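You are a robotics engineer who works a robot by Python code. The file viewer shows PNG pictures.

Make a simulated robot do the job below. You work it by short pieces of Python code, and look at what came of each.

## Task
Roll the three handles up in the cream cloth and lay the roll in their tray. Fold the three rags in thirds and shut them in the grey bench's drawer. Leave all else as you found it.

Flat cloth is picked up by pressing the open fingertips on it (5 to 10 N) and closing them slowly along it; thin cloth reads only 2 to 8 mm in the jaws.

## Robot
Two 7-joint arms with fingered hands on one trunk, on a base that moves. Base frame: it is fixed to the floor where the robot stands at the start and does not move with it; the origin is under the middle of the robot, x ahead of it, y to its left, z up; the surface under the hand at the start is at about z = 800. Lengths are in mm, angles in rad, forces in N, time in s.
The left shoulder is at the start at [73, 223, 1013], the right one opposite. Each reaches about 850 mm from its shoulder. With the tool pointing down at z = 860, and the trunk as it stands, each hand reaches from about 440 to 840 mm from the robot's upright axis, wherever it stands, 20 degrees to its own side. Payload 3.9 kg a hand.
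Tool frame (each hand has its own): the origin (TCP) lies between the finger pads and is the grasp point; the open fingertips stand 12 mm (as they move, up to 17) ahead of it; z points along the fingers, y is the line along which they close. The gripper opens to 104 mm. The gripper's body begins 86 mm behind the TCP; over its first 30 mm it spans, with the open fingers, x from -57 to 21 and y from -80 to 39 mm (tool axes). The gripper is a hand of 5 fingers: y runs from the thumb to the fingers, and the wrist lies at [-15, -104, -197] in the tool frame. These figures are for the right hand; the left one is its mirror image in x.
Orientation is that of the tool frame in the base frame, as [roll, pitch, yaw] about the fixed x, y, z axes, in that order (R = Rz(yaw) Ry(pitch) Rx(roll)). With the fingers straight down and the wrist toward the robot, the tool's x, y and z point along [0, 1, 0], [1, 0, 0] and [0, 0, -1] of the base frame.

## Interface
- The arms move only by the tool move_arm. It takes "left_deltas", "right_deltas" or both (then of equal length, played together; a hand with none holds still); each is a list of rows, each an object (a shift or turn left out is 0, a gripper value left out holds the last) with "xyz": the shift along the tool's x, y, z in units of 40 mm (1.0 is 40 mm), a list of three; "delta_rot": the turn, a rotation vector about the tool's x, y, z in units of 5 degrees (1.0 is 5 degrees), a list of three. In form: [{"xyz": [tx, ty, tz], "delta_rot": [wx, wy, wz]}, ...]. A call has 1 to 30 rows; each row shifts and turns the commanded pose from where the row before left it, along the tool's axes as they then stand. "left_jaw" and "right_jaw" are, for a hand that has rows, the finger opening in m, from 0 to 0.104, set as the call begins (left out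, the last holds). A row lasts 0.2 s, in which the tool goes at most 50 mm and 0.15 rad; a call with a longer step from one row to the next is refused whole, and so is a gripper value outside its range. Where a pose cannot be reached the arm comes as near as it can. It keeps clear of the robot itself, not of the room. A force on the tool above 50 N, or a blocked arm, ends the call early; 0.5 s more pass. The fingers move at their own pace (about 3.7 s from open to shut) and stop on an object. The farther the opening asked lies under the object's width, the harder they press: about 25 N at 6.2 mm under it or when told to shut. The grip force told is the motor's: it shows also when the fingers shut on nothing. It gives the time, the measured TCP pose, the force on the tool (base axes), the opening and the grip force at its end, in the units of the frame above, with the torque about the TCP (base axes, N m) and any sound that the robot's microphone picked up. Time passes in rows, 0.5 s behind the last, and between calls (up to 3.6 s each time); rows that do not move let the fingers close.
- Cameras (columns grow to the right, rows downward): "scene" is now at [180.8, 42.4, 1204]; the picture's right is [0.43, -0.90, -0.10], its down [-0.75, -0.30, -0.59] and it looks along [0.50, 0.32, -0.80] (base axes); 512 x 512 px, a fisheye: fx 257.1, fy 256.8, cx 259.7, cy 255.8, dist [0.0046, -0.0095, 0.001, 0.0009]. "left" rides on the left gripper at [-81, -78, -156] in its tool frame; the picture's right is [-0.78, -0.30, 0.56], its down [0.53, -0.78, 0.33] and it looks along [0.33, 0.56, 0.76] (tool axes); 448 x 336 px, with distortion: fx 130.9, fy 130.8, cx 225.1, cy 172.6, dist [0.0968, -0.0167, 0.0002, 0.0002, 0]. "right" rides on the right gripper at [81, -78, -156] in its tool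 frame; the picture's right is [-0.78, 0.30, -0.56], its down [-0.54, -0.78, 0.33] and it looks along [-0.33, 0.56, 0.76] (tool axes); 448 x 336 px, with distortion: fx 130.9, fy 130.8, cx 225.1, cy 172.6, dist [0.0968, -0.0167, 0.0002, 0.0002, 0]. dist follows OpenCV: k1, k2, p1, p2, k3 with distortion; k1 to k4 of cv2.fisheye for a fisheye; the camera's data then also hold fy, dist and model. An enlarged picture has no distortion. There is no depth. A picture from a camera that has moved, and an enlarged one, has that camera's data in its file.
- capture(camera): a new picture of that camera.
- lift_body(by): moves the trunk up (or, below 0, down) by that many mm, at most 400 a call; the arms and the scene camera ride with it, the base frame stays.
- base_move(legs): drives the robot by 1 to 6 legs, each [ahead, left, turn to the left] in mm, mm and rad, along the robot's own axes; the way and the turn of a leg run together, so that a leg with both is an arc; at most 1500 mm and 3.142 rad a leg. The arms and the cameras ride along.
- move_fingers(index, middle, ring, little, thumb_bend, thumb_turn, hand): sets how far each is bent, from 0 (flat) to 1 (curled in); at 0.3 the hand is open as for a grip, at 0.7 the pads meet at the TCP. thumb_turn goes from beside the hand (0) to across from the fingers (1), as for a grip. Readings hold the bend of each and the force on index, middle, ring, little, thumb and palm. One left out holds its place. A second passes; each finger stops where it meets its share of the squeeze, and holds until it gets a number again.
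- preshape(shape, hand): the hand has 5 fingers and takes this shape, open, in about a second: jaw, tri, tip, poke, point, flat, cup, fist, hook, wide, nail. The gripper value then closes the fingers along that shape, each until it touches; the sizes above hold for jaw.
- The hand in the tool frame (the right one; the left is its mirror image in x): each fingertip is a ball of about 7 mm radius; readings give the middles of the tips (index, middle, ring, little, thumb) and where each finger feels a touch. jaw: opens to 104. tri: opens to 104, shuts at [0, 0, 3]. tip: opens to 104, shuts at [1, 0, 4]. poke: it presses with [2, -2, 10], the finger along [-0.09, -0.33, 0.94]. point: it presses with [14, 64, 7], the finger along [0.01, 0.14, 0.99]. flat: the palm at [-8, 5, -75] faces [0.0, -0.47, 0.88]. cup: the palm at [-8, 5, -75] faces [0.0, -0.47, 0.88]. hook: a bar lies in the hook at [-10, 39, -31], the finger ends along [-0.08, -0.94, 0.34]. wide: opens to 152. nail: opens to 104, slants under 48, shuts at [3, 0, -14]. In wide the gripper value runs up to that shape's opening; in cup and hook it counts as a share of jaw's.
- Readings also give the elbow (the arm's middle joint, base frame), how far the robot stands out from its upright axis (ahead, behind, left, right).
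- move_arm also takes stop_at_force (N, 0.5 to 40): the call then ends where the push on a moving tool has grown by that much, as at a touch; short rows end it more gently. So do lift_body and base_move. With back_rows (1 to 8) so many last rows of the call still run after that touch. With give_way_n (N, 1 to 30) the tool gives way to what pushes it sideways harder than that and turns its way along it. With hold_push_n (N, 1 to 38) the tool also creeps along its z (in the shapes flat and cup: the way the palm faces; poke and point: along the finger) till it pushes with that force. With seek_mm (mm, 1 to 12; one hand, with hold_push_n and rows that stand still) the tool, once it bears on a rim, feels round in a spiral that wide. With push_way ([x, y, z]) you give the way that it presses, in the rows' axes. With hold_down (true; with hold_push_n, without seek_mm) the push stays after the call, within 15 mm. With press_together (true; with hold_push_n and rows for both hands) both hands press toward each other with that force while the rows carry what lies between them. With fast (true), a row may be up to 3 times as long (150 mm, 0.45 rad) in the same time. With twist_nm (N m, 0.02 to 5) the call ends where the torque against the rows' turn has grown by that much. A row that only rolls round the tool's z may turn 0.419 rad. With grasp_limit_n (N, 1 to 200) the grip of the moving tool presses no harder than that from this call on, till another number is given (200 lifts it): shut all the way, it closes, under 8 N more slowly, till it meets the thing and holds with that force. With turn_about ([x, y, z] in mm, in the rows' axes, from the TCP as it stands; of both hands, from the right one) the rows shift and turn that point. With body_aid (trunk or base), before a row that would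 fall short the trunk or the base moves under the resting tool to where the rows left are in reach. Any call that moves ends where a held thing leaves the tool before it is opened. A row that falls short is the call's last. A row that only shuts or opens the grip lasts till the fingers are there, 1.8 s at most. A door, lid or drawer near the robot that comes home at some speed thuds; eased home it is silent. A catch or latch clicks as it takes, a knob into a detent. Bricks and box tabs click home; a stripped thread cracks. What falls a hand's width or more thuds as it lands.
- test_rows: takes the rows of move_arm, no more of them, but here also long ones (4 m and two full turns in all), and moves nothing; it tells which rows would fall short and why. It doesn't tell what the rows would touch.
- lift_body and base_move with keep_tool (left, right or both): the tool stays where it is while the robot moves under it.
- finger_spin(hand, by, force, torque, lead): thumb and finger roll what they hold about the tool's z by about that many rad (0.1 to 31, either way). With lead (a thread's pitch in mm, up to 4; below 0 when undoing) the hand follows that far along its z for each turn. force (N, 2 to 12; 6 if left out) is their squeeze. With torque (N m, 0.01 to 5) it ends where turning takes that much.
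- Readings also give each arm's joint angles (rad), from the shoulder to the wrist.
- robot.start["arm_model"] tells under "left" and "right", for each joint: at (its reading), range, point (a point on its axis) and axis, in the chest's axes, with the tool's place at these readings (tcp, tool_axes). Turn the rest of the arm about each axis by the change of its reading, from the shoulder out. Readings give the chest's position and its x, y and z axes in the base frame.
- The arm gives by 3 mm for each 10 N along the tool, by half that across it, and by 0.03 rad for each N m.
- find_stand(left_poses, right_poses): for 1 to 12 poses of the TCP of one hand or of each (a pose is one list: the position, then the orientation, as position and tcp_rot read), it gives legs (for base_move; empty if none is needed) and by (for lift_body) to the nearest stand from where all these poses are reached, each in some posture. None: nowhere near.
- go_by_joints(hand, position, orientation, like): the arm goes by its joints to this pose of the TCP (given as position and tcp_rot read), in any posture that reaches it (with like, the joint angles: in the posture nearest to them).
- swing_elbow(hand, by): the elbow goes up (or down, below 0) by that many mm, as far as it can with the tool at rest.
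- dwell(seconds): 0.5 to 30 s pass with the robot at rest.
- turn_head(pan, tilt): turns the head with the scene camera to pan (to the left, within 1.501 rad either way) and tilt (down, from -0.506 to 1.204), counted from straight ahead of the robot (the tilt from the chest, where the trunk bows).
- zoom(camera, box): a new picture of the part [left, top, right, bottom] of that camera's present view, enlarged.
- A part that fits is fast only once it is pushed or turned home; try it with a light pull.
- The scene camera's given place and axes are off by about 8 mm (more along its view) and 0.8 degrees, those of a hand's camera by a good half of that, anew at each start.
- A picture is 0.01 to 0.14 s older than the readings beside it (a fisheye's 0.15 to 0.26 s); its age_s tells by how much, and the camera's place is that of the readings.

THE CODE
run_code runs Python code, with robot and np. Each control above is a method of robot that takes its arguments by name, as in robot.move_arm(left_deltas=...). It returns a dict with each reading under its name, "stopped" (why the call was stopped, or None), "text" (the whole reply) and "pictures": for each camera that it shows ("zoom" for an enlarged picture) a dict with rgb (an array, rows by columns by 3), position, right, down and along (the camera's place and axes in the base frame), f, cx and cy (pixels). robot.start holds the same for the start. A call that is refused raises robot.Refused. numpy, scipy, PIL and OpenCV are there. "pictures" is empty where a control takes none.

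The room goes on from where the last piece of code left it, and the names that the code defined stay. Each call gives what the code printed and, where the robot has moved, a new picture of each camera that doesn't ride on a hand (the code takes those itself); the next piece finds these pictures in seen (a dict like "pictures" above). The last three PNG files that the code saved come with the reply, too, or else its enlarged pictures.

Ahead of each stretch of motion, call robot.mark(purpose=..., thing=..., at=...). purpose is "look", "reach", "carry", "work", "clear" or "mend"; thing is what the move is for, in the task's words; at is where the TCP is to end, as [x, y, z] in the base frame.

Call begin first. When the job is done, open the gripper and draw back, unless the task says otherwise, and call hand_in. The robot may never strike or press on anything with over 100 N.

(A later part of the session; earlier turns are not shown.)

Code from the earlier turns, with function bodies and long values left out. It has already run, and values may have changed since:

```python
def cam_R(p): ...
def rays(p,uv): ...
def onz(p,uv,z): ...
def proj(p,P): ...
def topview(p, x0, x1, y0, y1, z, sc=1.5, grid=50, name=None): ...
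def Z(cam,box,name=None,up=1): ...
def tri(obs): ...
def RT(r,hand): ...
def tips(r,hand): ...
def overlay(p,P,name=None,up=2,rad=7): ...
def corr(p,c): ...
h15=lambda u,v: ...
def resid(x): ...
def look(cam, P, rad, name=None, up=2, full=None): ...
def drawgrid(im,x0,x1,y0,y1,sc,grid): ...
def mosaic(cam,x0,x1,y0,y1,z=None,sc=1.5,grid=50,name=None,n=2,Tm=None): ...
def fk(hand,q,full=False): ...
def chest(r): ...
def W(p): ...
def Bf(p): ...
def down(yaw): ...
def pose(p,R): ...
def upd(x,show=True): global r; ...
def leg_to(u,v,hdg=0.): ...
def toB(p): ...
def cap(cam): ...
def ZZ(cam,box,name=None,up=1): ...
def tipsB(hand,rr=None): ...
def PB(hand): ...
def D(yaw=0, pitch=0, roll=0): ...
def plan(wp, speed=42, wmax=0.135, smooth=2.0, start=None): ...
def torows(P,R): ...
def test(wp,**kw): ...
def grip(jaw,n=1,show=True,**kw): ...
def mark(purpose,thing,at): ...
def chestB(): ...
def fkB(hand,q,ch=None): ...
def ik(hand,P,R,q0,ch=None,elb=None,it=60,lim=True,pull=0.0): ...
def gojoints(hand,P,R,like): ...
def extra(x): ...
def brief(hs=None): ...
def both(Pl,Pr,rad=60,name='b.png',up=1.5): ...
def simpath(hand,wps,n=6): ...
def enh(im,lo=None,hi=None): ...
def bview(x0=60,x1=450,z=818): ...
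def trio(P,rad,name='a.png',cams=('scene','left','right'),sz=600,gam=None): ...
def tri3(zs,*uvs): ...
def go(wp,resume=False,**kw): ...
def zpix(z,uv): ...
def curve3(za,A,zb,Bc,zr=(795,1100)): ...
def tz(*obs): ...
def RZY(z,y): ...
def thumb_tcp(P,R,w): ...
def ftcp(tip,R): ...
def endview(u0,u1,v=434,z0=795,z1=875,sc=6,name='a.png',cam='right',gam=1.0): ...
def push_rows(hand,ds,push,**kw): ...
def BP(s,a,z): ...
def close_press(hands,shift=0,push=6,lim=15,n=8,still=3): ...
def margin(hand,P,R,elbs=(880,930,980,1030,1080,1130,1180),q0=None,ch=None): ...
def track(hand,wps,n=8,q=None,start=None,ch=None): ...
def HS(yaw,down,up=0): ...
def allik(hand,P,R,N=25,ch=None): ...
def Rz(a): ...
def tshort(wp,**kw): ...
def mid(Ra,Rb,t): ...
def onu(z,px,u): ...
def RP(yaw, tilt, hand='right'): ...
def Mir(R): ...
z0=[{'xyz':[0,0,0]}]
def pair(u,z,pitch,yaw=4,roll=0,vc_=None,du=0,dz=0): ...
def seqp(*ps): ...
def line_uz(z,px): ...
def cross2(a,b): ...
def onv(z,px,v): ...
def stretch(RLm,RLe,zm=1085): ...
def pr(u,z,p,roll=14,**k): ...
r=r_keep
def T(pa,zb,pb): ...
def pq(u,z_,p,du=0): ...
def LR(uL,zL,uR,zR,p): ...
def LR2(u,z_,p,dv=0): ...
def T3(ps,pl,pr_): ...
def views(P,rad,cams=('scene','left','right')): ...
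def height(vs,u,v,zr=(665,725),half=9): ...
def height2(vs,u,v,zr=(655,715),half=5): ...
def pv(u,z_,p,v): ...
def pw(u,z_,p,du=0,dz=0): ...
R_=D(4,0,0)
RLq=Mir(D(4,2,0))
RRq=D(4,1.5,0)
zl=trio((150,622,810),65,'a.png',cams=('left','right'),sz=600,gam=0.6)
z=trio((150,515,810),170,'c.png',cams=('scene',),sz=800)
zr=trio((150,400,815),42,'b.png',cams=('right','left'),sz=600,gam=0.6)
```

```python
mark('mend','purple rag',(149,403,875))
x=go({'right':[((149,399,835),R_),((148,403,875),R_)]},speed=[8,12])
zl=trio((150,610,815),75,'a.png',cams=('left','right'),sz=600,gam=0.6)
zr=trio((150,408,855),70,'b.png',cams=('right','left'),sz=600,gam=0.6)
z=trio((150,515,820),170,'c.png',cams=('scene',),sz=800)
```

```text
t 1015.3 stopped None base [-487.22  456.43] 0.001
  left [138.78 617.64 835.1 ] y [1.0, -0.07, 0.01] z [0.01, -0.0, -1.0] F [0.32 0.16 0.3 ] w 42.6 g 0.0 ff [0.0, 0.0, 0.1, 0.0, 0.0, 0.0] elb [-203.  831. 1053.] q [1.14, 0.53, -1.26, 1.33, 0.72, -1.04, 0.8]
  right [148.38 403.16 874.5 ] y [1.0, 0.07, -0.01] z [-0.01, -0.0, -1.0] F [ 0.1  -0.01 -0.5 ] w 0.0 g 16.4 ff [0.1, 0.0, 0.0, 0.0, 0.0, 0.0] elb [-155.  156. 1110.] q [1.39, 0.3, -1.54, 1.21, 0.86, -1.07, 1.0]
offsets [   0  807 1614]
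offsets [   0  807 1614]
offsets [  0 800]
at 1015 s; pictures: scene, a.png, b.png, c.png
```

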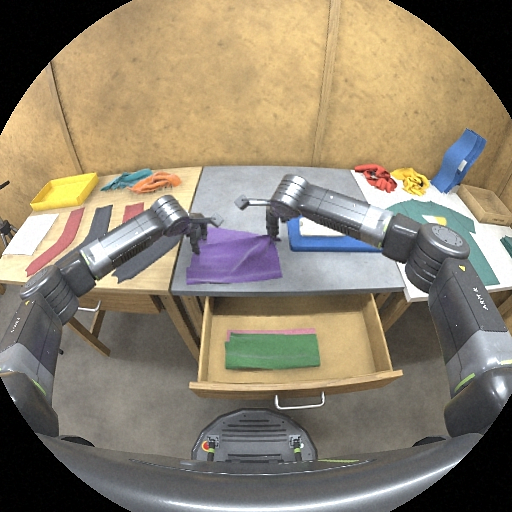

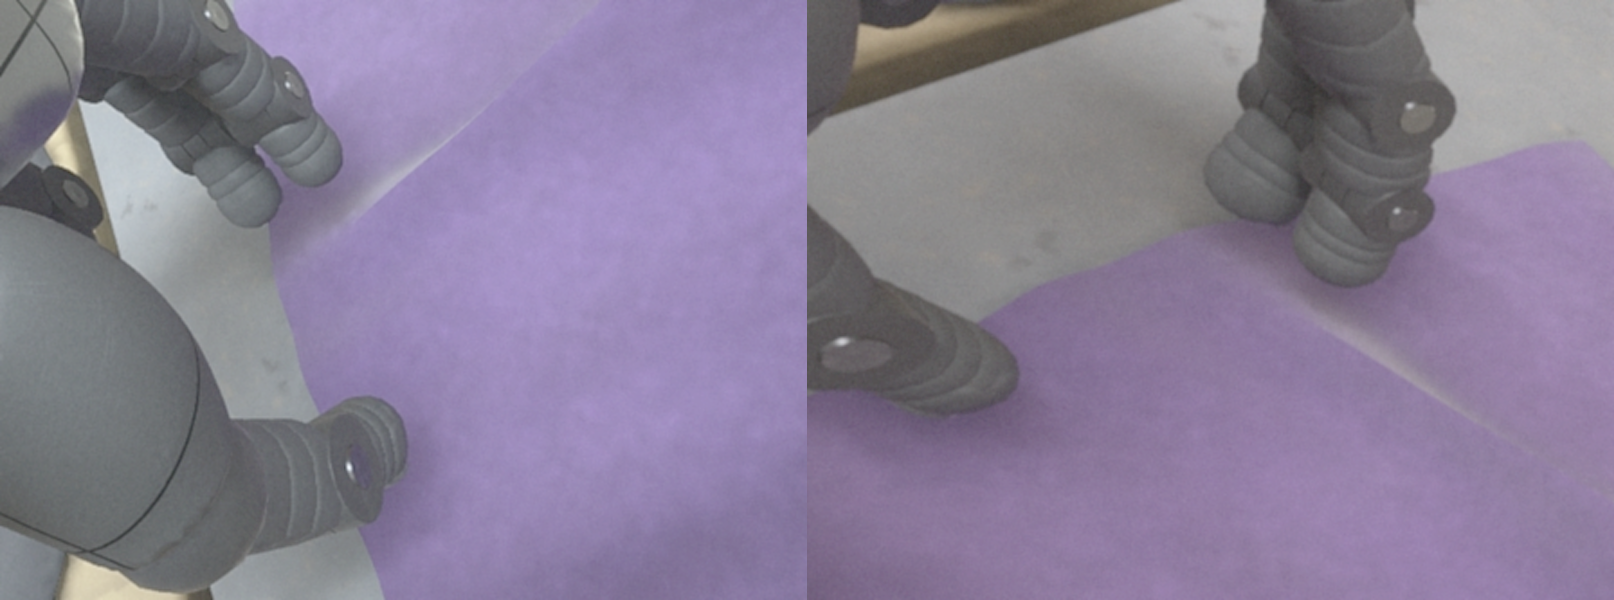

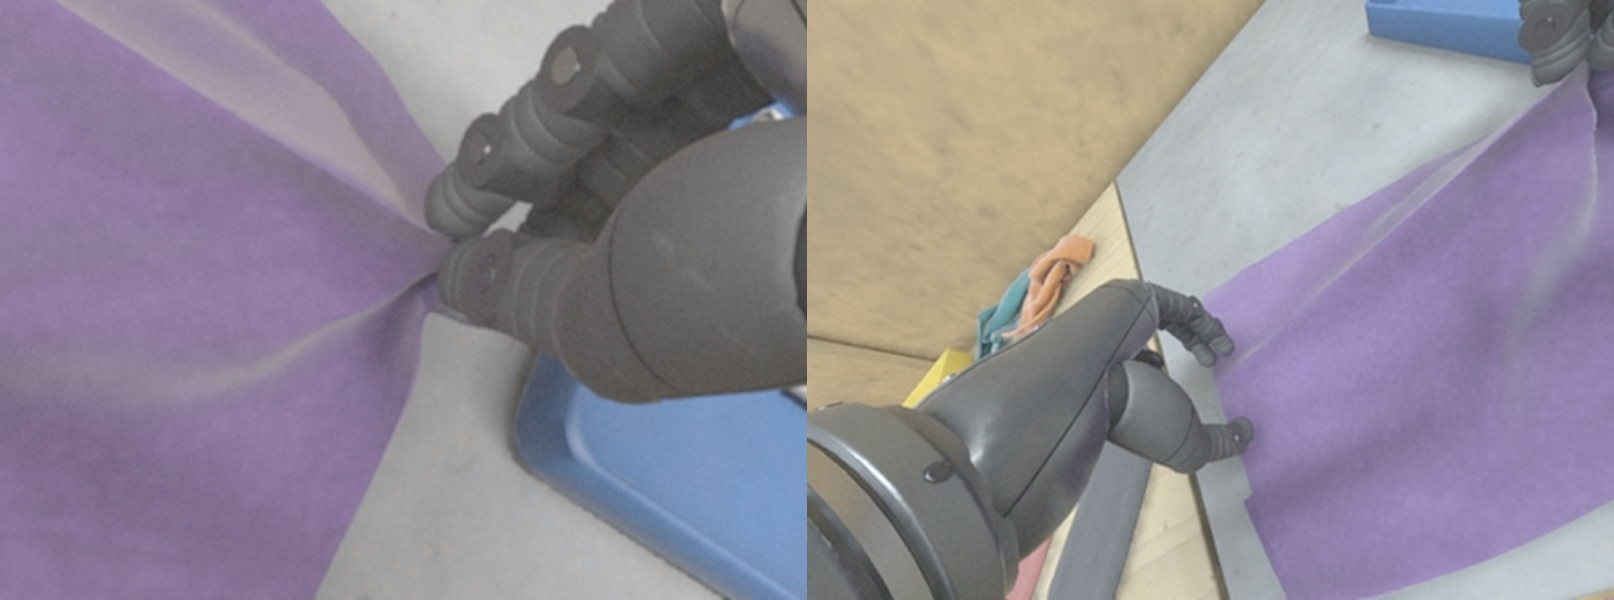

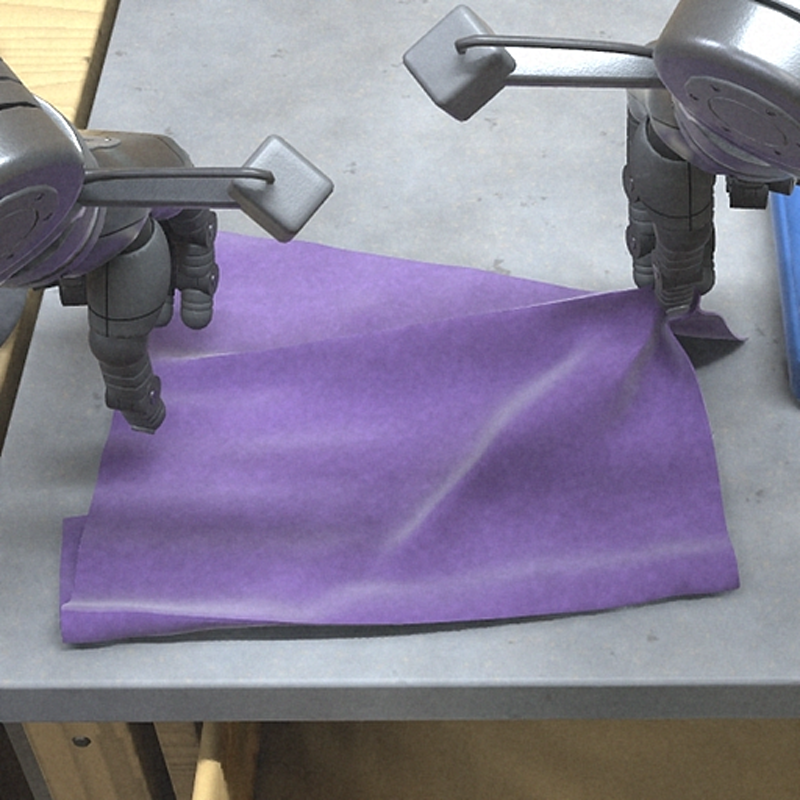

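```python
print(curve3(z[0],[(165,362),(200,359),(240,354),(300,345),(380,329)],zl[0],[(290,268),(340,232),(380,200),(440,150),(520,78),(600,2)],zr=(798,860)).round(1))
for px in ((222,232),(300,241),(400,258),(110,430),(97,470)): print(px,onz(z[0],zpix(z[0],px),802).round(1))
print('far L corner',onz(zl[1],zpix(zl[1],(1583,141)),802))
print('edge',[onz(zl[0],zpix(zl[0],p),804).round(0).tolist() for p in ((272,240),(280,300),(305,385),(365,540))])
```

```text
[[161.7 622.8 807.5   0.2]
 [160.6 606.9 810.5   0.1]
 [159.3 588.7 815.    0.1]
 [158.5 561.9 821.5   0.1]
 [190.2 530.8 799.5  43.3]]
(222, 232) [[252.5 609.6 802. ]]
(300, 241) [[246.3 572.  802. ]]
(400, 258) [[234.7 524.1 802. ]]
(110, 430) [[126.6 642.2 802. ]]
(97, 470) [[104.1 643.9 802. ]]
far L corner [[255.14 619.01 802.  ]]
edge [[[173.0, 640.0, 804.0]], [[158.0, 643.0, 804.0]], [[137.0, 645.0, 804.0]], [[101.0, 645.0, 804.0]]]
at 1015 s; pictures: none, as the robot has not moved
```

```python
RLq=Mir(D(4,0.7,0))
mark('reach','purple rag',(152,615,812))
x=go({'left':[((151,616,828),RLq),((152,615,815),RLq)]},jaw=38,speed=[8,7],resume=True,show=False)
x=robot.move_arm(left_deltas=z0*4,hold_push_n=8); upd(x,False); print(tipsB('left')[[0,1,4]].round(1),r['left_contact_force'])
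x=robot.move_arm(left_deltas=[{'xyz':[0,3/40,0]}]*3+z0*2,left_jaw=0.024,hold_push_n=8,grasp_limit_n=16); upd(x,False); brief()
print(tipsB('left')[[0,1,4]].round(1))
zl=trio((160,615,812),45,'a.png',cams=('left','right'),sz=600,gam=0.6)
```

```text
[[176.8 603.6 807.5]
 [179.8 622.  808.1]
 [124.6 616.6 809.1]] [-1.7, 0.6, 10.2]
t 1019.3 stopped None base [-487.12  456.42] 0.001
  left [161.45 613.61 810.8 ] y [1.0, -0.06, 0.01] z [0.01, -0.0, -1.0] F [ 0.53 -0.57  4.4 ] w 13.8 g 2.5 ff [0.0, 0.0, 0.0, 0.0, 0.0, 0.0] elb [-194.  805. 1044.] q [1.13, 0.45, -1.26, 1.16, 0.71, -0.96, 0.75]
  right [148.33 402.76 874.6 ] y [1.0, 0.07, -0.01] z [-0.01, -0.0, -1.0] F [ 0.11  0.09 -0.5 ] w 0.0 g 16.3 ff [0.0, 0.1, 0.1, 0.1, 0.0, 0.1] elb [-155.  156. 1110.] q [1.39, 0.3, -1.54, 1.21, 0.86, -1.07, 1.0]
[[170.  605.2 807.5]
 [172.6 621.5 808.2]
 [152.5 612.9 810.5]]
offsets [   0  807 1614]
at 1019 s; pictures: scene, a.png
```

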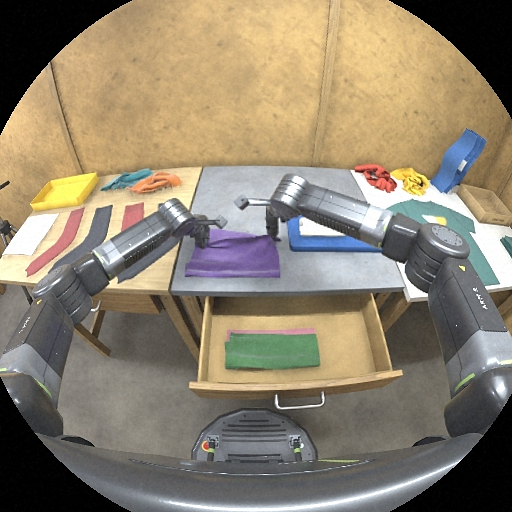

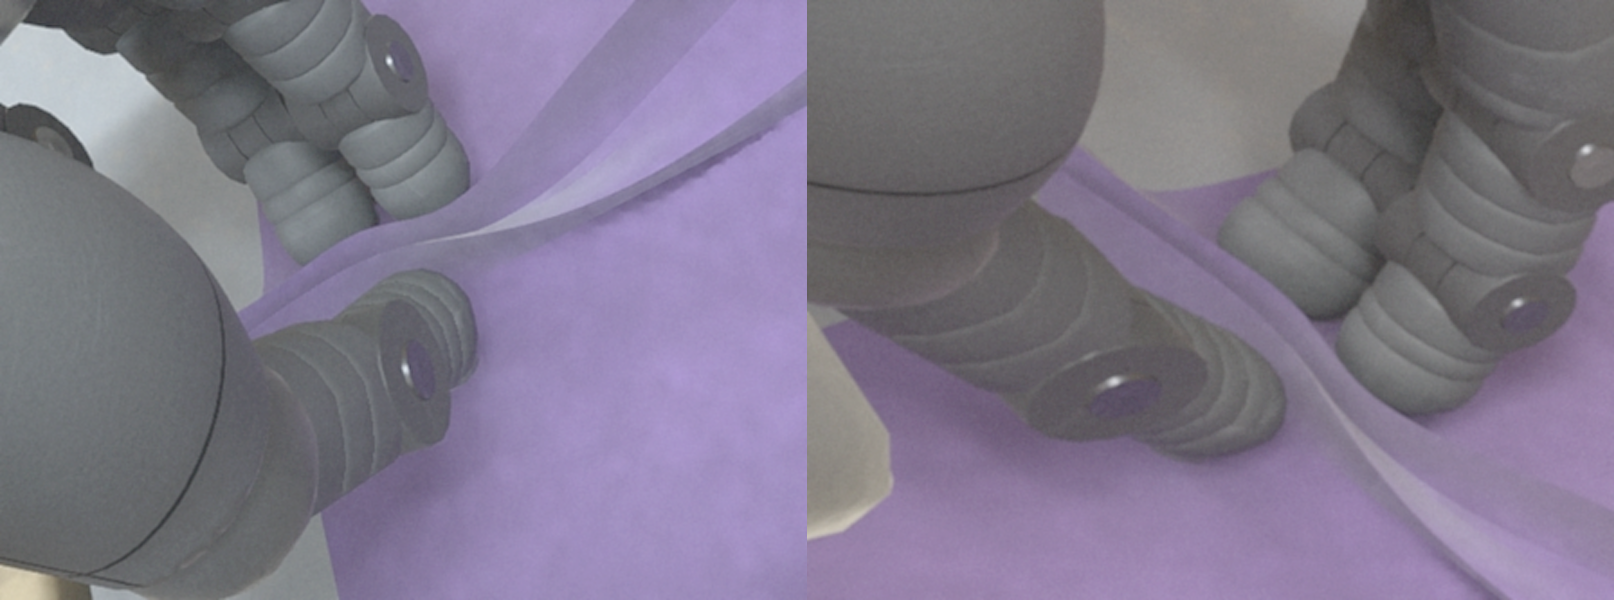

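```python
close_press(['left'],push=5,lim=18,n=3,still=2)
mark('carry','purple rag',(155,616,875))
x=go({'left':[((160,614,830),RLq),((155,616,875),Mir(R_))]},speed=[7,12],resume=True)
zl=trio((155,610,860),70,'a.png',cams=('left','right'),sz=600,gam=0.6)
z=trio((150,515,830),170,'c.png',cams=('scene',),sz=800)
```

```text
t 1021.0 stopped None base [-487.22  456.43] 0.001
  left [162.17 614.53 811.  ] y [1.0, -0.06, 0.01] z [0.01, 0.0, -1.0] F [0.01 1.61 5.9 ] w 4.8 g 18.3 ff [0.1, 0.0, 0.0, 0.0, 0.0, 0.1] elb [-194.  805. 1045.] q [1.13, 0.44, -1.26, 1.15, 0.71, -0.96, 0.75]
  right [148.19 403.28 874.4 ] y [1.0, 0.07, -0.01] z [-0.01, -0.0, -1.0] F [ 0.01  0.1  -0.5 ] w 0.0 g 16.0 ff [0.0, 0.1, 0.0, 0.1, 0.0, 0.0] elb [-155.  156. 1110.] q [1.39, 0.3, -1.54, 1.21, 0.86, -1.07, 1.0]
left [[167.7, 605.3, 807.7], [167.9, 623.7, 808.9], [155.3, 613.7, 810.4]]
t 1023.2 stopped None base [-487.22  456.43] 0.001
  left [153.9  616.09 872.9 ] y [1.0, -0.07, -0.0] z [-0.0, 0.0, -1.0] F [0.44 0.25 0.1 ] w 4.8 g 18.1 ff [0.0, 0.1, 0.1, 0.0, 0.0, 0.1] elb [-192.  822. 1068.] q [1.2, 0.5, -1.22, 1.29, 0.78, -1.11, 0.74]
  right [148.49 403.24 874.3 ] y [1.0, 0.07, -0.01] z [-0.01, -0.0, -1.0] F [ 0.24  0.27 -0.4 ] w 0.0 g 15.6 ff [0.1, 0.1, 0.0, 0.0, 0.0, 0.1] elb [-155.  156. 1110.] q [1.39, 0.3, -1.54, 1.21, 0.86, -1.07, 1.0]
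offsets [   0  807 1614]
offsets [  0 800]
at 1025 s; pictures: scene, a.png, c.png
```

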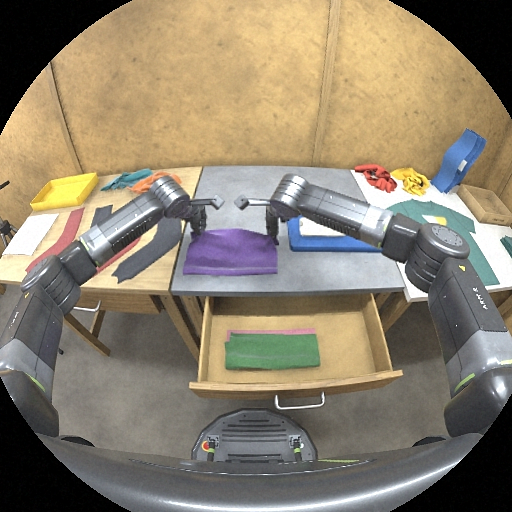

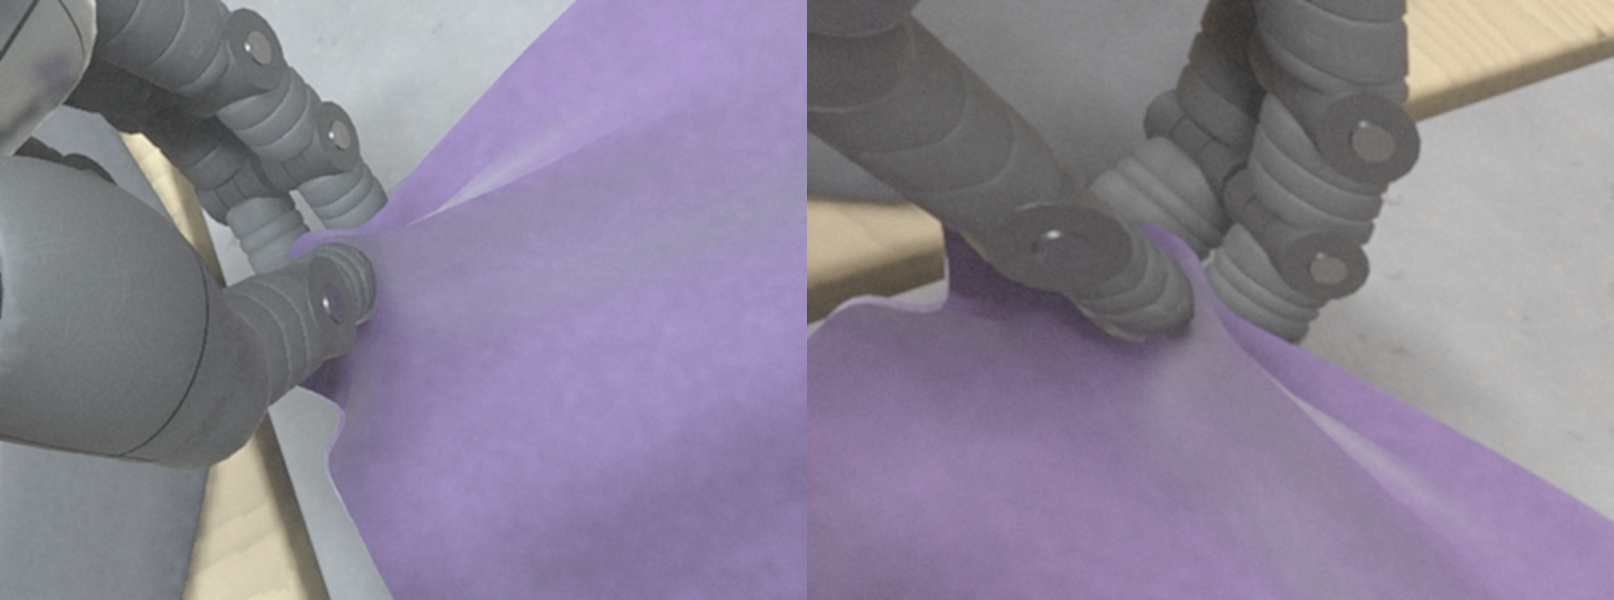

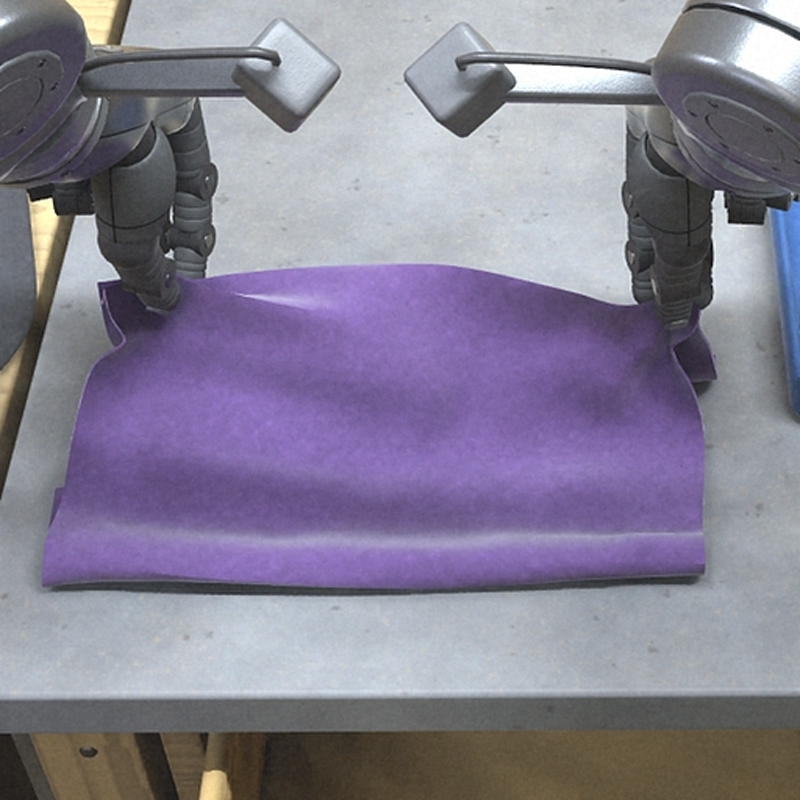

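```python
hw=108.5
def pv(u,z_,p,v,du=0,dz=0): return pair(u,z_,p,yaw=4,vc_=v,du=du,dz=dz)
wp=seqp(pv(135,935,0,510),pv(112,1000,0,508),pv(85,1048,0,495),pv(10,1055,0,445),pv(-45,1020,0,408),pv(-50,965,0,400),pv(-50,915,0,400))
ok=tshort(wp,speed=22); print(ok)
if ok:
    mark('carry','purple rag',wp['right'][-1][0])
    x=go(wp,speed=[16,18,20,24,22,18,14],still=3)
    z=trio((-55,405,790),200,'a.png',cams=('scene',),sz=800)
    z2=trio((-55,405,770),190,'b.png',cams=('left','right'),sz=620,gam=0.7)
```

```text
23 every row is in reach
True
t 1035.4 stopped None base [-487.22  456.43] 0.001
  left [-50.02 508.34 913.9 ] y [1.0, -0.07, -0.0] z [-0.0, 0.0, -1.0] F [0.26 0.47 0.2 ] w 4.8 g 17.8 ff [0.0, 0.0, 0.0, 0.0, 0.0, 0.0] elb [-195.  828. 1067.] q [1.21, 0.52, -1.36, 2.08, 0.64, -1.62, 1.35]
  right [-50.1  291.48 914.7 ] y [1.0, 0.07, 0.0] z [0.0, 0.01, -1.0] F [-0.01 -0.1  -0.4 ] w 0.0 g 15.9 ff [0.1, 0.0, 0.1, 0.1, 0.1, 0.1] elb [-260.  -15. 1128.] q [1.37, 0.93, -1.53, 2.21, 0.74, -1.32, 1.3]
   + left_mean force [0.34, 0.57, 0.3]
   + right_mean force [0.2, -0.06, -0.46]
offsets [  0 800]
offsets [   0  834 1668]
at 1036 s; pictures: scene, a.png, b.png
```

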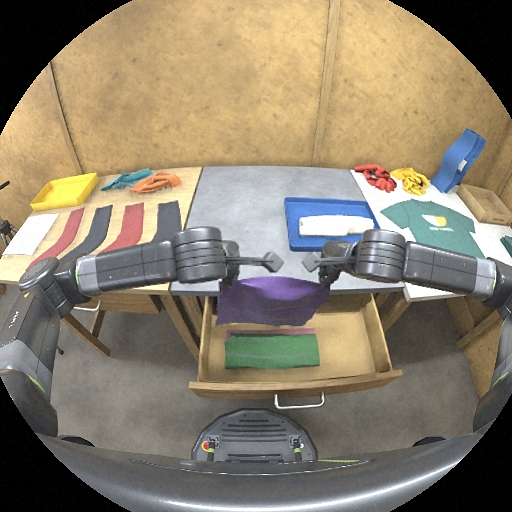

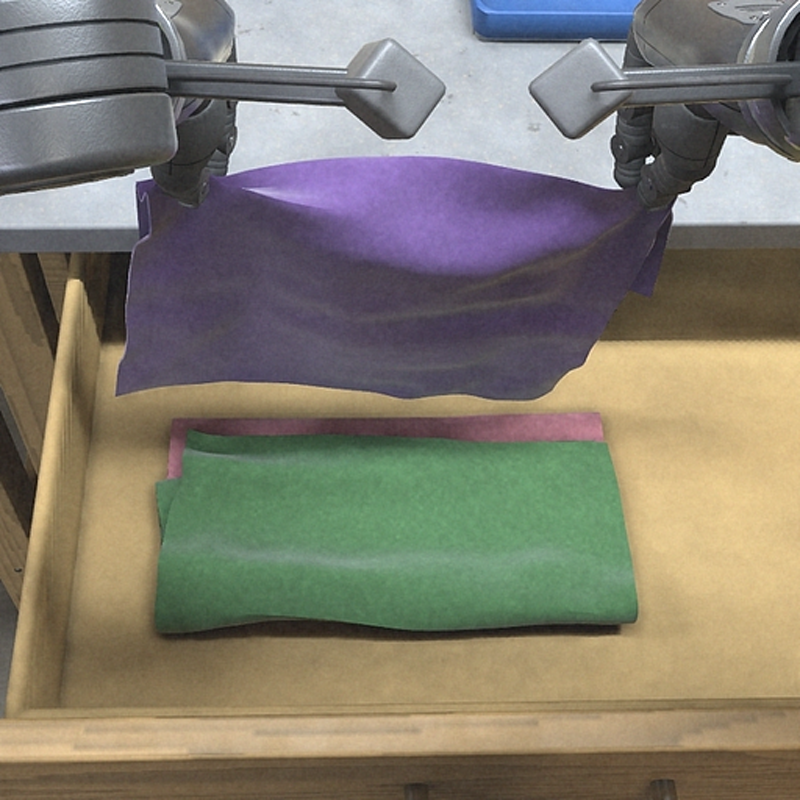

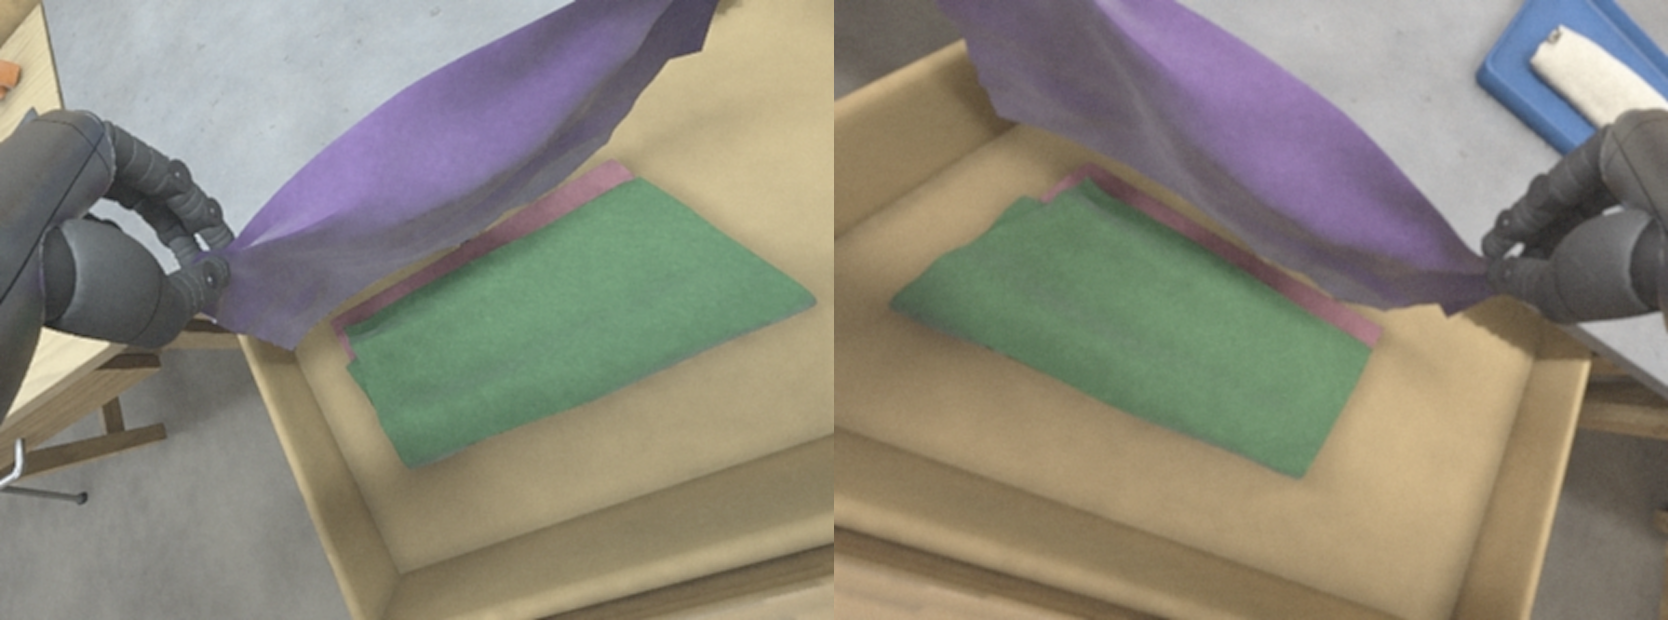

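```python
print('long BL',T((115,396),z2[0],(294,350)),T((115,396),z2[1],(998,116)))
print('long BR?',T((583,364),z2[0],(668,59)),T((583,364),z2[1],(1443,305)))
print('pt',T((548,396),z2[0],(608,137)),T((548,396),z2[1],(1390,310)))
print('short BR',T((652,296),z2[0],(702,50)),T((652,296),z2[1],(1449,317)))
print(curve3(z[0],[(160,387),(230,381),(310,387),(390,398),(470,394),(520,400)],z2[0],[(294,350),(330,312),(400,275),(465,240),(490,225),(550,175),(608,137),(640,90),(668,59)],zr=(660,800)).round(0))
print('roof far',curve3(z[0],[(260,172),(330,161),(410,156),(500,169),(570,184)],z2[0],[(230,240),(290,185),(380,110),(460,55),(540,18),(580,0)],zr=(800,960)).round(0))
zz=trio((-45,295,850),90,'a.png',cams=('scene','left'),sz=650,gam=0.6)
zz2=trio((-45,320,740),90,'b.png',cams=('scene','left'),sz=650,gam=0.6)
```

```text
long BL (array([-69.83, 561.78, 729.92]), array([1.26, 1.26])) (array([-66.79, 563.35, 723.93]), array([0.81, 0.81]))
long BR? (array([-75.81, 303.77, 821.87]), array([22.07, 22.07])) (array([-33.9 , 271.01, 724.22]), array([22.89, 22.89]))
pt (array([-63.34, 307.24, 739.21]), array([14.55, 14.55])) (array([-32.49, 287.13, 655.9 ]), array([13.52, 13.52]))
short BR (array([-59.19, 274.74, 819.4 ]), array([1.18, 1.18])) (array([-57.89, 273.61, 819.14]), array([0.14, 0.14]))
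[[-65. 537. 733.   0.]
 [-59. 498. 728.   0.]
 [-59. 452. 720.   0.]
 [-56. 405. 699.   0.]
 [-51. 356. 694.   0.]
 [-39. 320. 660.   0.]]
roof far [[-42. 476. 908.   0.]
 [-48. 443. 924.   0.]
 [-48. 406. 928.   0.]
 [-35. 360. 900.   0.]
 [-40. 326. 894.   1.]]
offsets [   0  650 1524]
offsets [   0  650 1524]
at 1037 s; pictures: a.png, b.png
```

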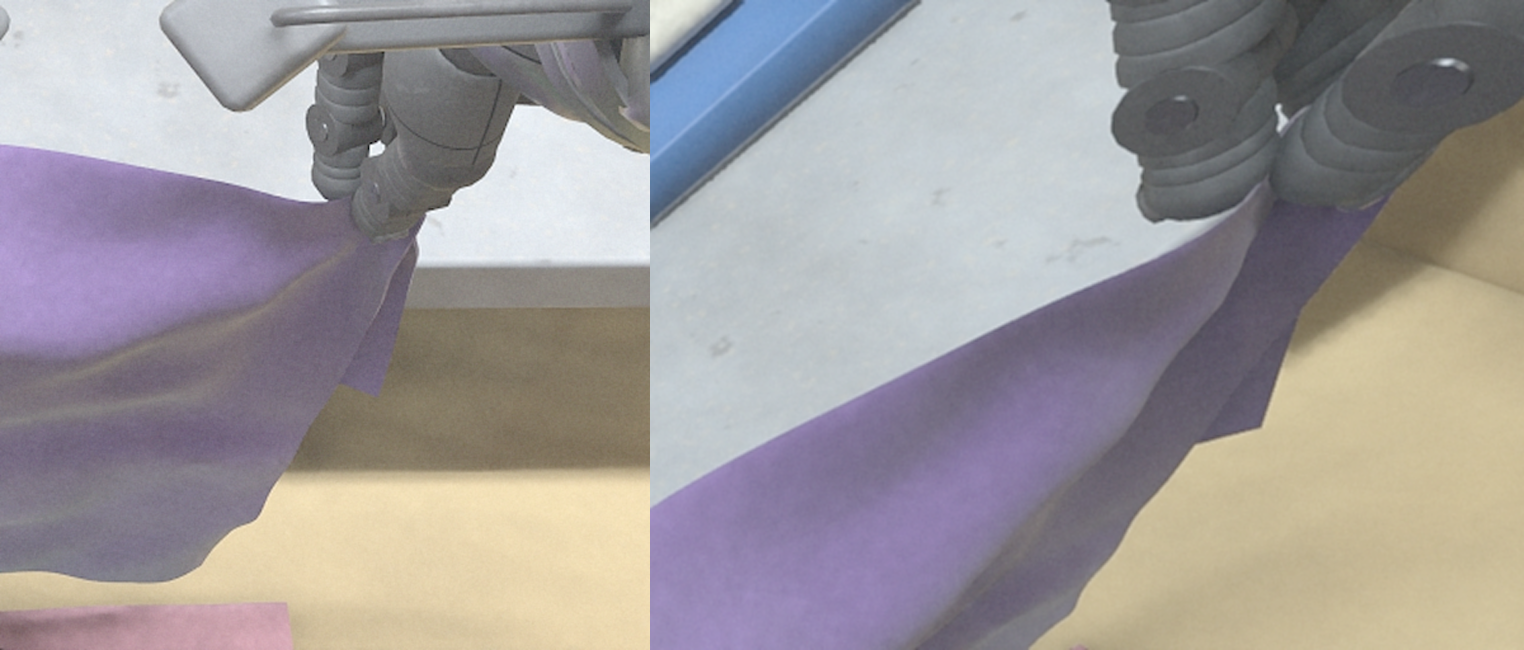

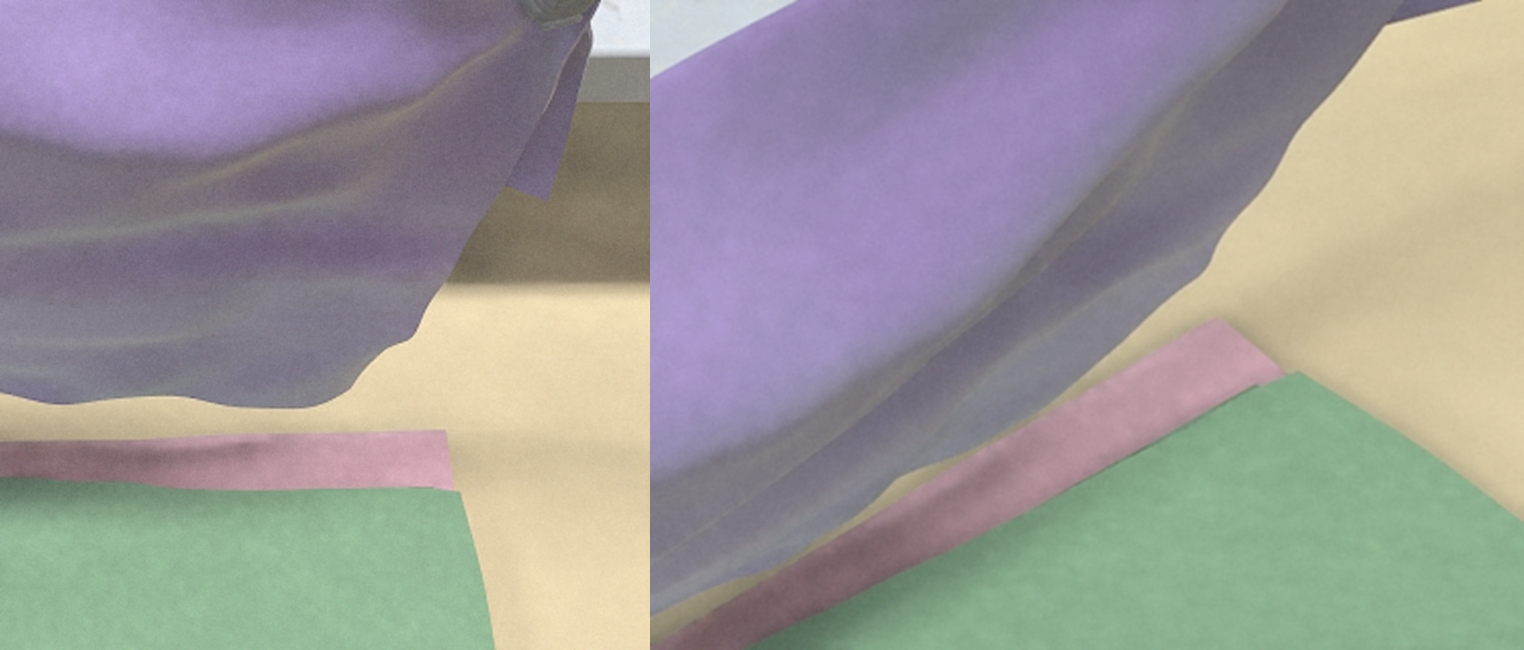

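```python
def LR3(uL,zL,uR,zR,p):
    R=D(4,p,0); return {'left':((uL,507,zL),Mir(R)),'right':((uR,292,zR),R)}
wp=seqp(LR3(-44,878,-50,908,2),LR3(-44,858,-52,889,3),LR3(-84,843,-88,874,2),LR3(-124,809,-126,840,-3),LR3(-158,779,-160,806,-8),LR3(-174,767,-178,784,-12))
ok=tshort(wp,speed=15); print(ok)
if ok:
    mark('work','purple rag',wp['right'][-1][0])
    x=go(wp,speed=[12,10,16,16,15,10])
    z=trio((-125,408,710),190,'a.png',cams=('scene',),sz=800)
    z2=trio((-125,405,700),170,'b.png',cams=('left','right'),sz=620,gam=0.7)
```

```text
18 every row is in reach
True
t 1041.6 stopped None base [-487.22  456.43] 0.001
  left [-174.    506.25  766.5 ] y [0.98, -0.06, -0.2] z [-0.2, 0.01, -0.98] F [0.37 0.56 0.3 ] w 2.6 g 17.7 ff [0.1, 0.1, 0.0, 0.0, 0.1, 0.0] elb [-246.  829.  986.] q [0.89, 0.53, -1.56, 2.13, 0.42, -1.57, 1.52]
  right [-177.76  291.37  783.6 ] y [0.98, 0.07, -0.2] z [-0.2, -0.01, -0.98] F [ 0.46 -0.36 -0.5 ] w 0.0 g 16.1 ff [0.0, 0.0, 0.1, 0.0, 0.0, 0.0] elb [-289.  -18. 1069.] q [1.07, 0.94, -1.72, 2.31, 0.49, -1.31, 1.49]
offsets [  0 800]
offsets [   0  834 1668]
at 1043 s; pictures: scene, a.png, b.png
```

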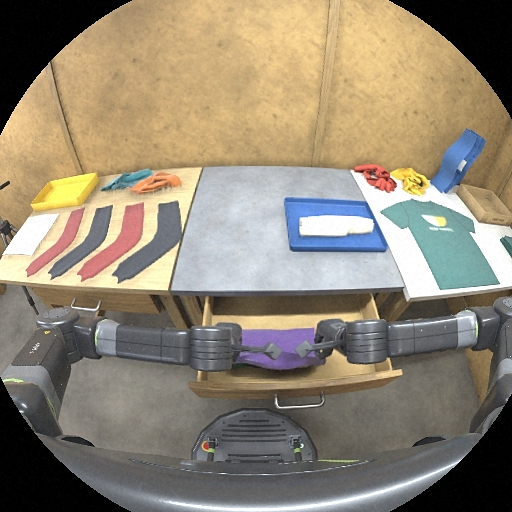

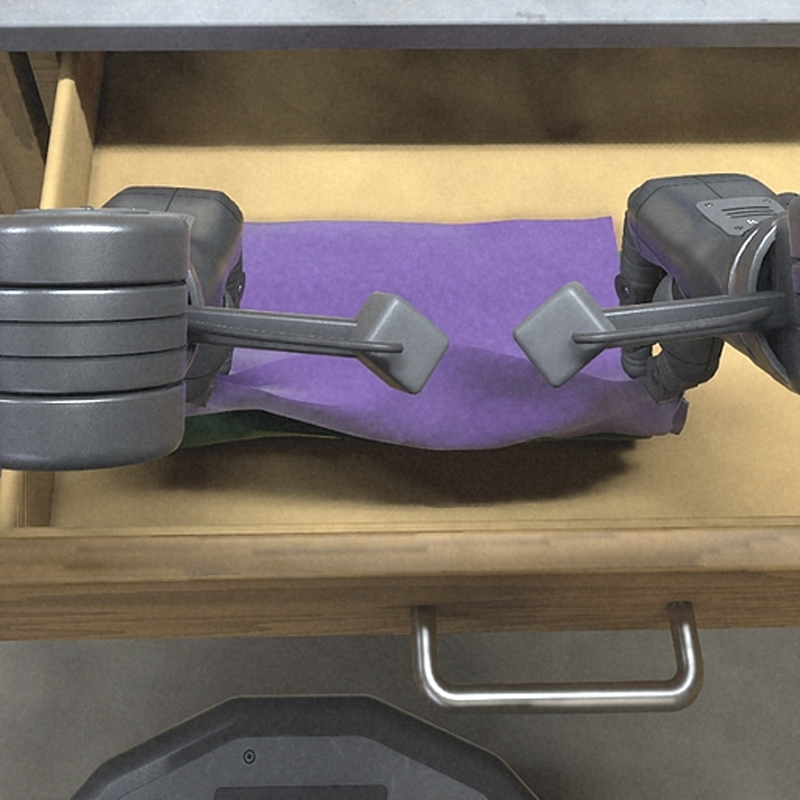

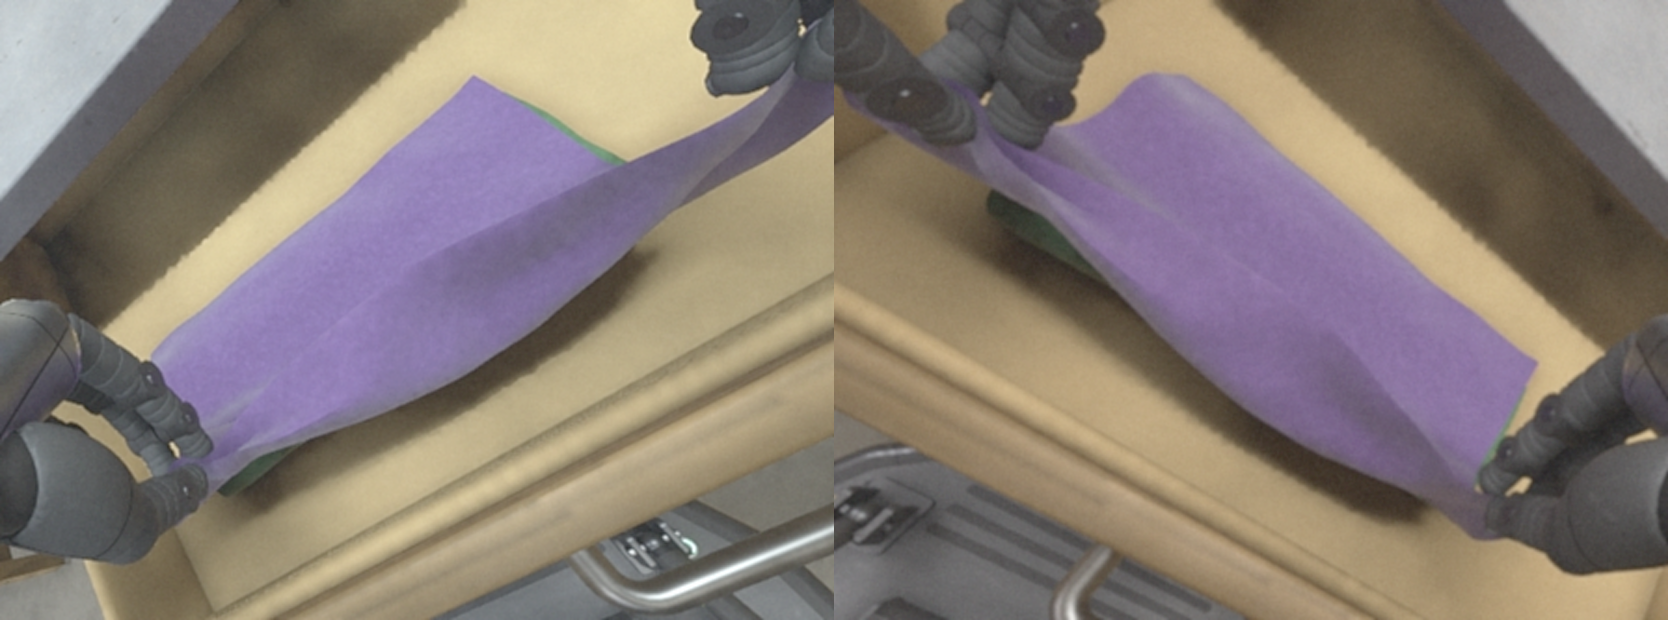

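```python
print('far R',tz((z[0],(609,216)),(z2[0],(473,76)),(z2[1],(1536,363))))
for px in ((250,223),(320,220),(440,225),(530,219)): print(px,onz(z[0],zpix(z[0],px),668).round(1))
zz=trio((-70,520,675),60,'a.png',cams=('right','left'),sz=650,gam=0.6)
zz2=trio((-150,400,720),110,'b.png',cams=('right','left'),sz=650,gam=0.6)
```

```text
far R (array([-48.04, 273.42, 661.15]), array([1.8 , 0.45, 1.79]))
(250, 223) [[-52.9 488.9 668. ]]
(320, 220) [[-51.3 447.7 668. ]]
(440, 225) [[-54.8 377.  668. ]]
(530, 219) [[-51.4 323.5 668. ]]
offsets [   0  874 1748]
offsets [   0  874 1748]
at 1045 s; pictures: a.png, b.png
```

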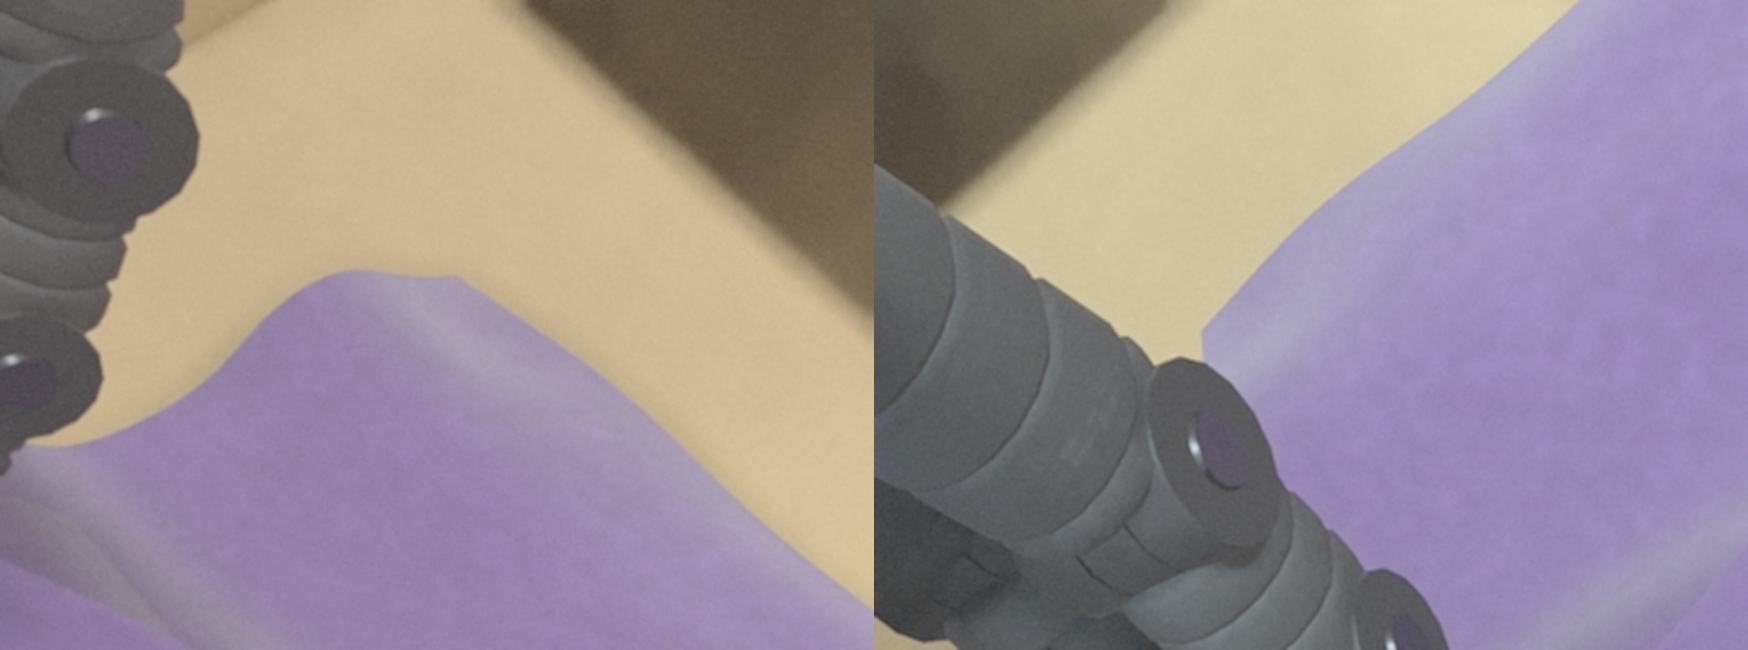

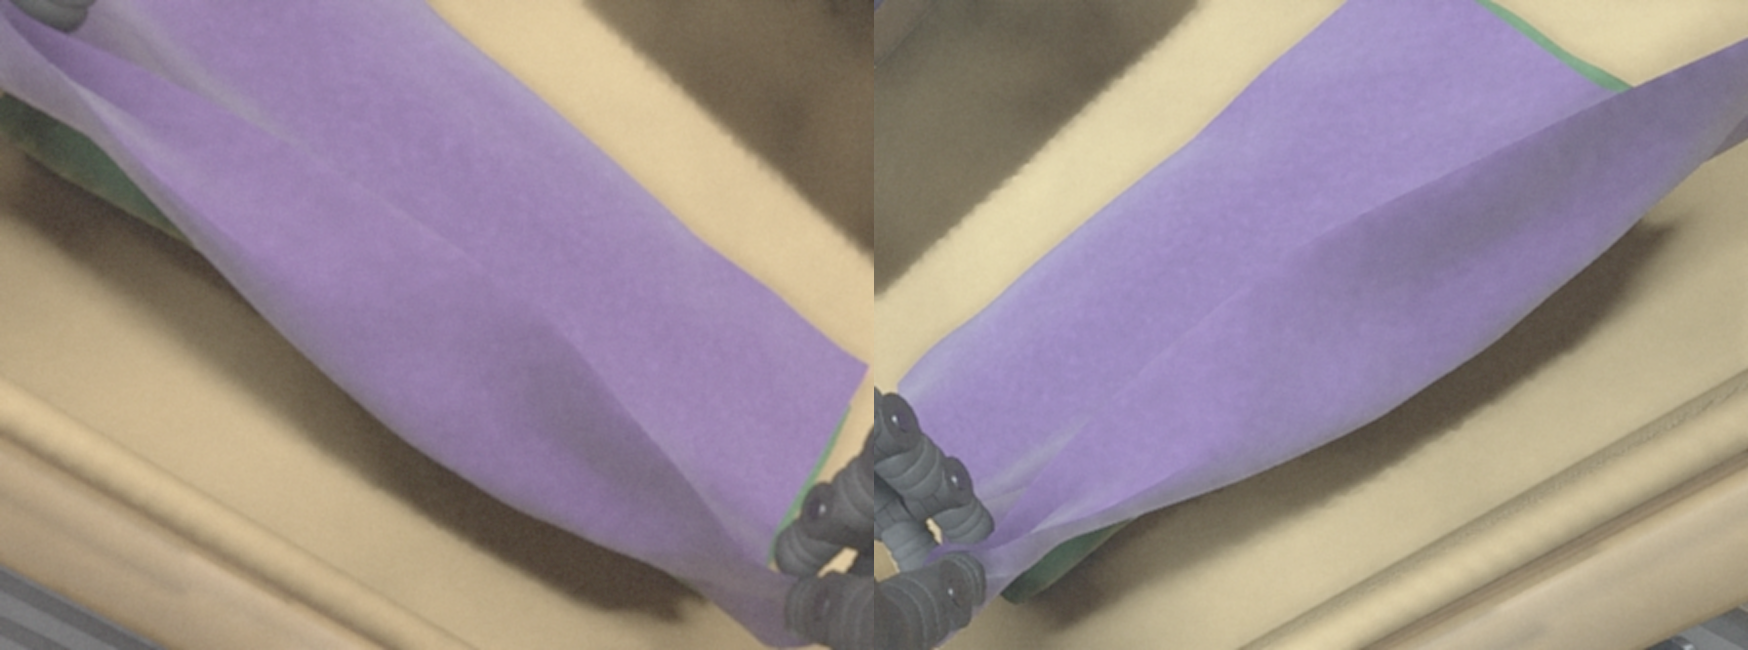

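```python
wp=seqp(LR3(-160,771,-162,789,-13),LR3(-142,764,-142,781,-13),LR3(-120,754,-112,767,-11),LR3(-100,738,-85,746,-6),LR3(-86,715,-65,718,0),LR3(-80,694,-56,686,4))
ok=tshort(wp,speed=11); print(ok)
if ok:
    mark('work','purple rag',wp['right'][-1][0])
    x=go(wp,speed=[9,11,13,13,12,9])
    z=trio((-110,408,690),190,'a.png',cams=('scene',),sz=800)
    z2=trio((-105,405,690),170,'b.png',cams=('left','right'),sz=620,gam=0.7)
```

```text
18 every row is in reach
True
t 1048.5 stopped None base [-487.22  456.43] 0.001
  left [-79.47 506.69 693.5 ] y [1.0, -0.07, 0.07] z [0.07, -0.01, -1.0] F [0.45 0.35 0.6 ] w 2.2 g 17.8 ff [0.1, 0.0, 0.0, 0.0, 0.0, 0.1] elb [-256.  816.  967.] q [0.83, 0.49, -1.63, 1.78, 0.05, -1.24, 1.55]
  right [-56.8  291.13 684.9 ] y [1.0, 0.07, 0.07] z [0.07, -0.0, -1.0] F [ 0.15 -0.42 -0.3 ] w 0.0 g 15.6 ff [0.0, 0.0, 0.0, 0.0, 0.0, 0.0] elb [-277.   21. 1016.] q [0.91, 0.77, -1.71, 1.8, 0.08, -0.99, 1.57]
offsets [  0 800]
offsets [   0  834 1668]
at 1050 s; pictures: scene, a.png, b.png
```

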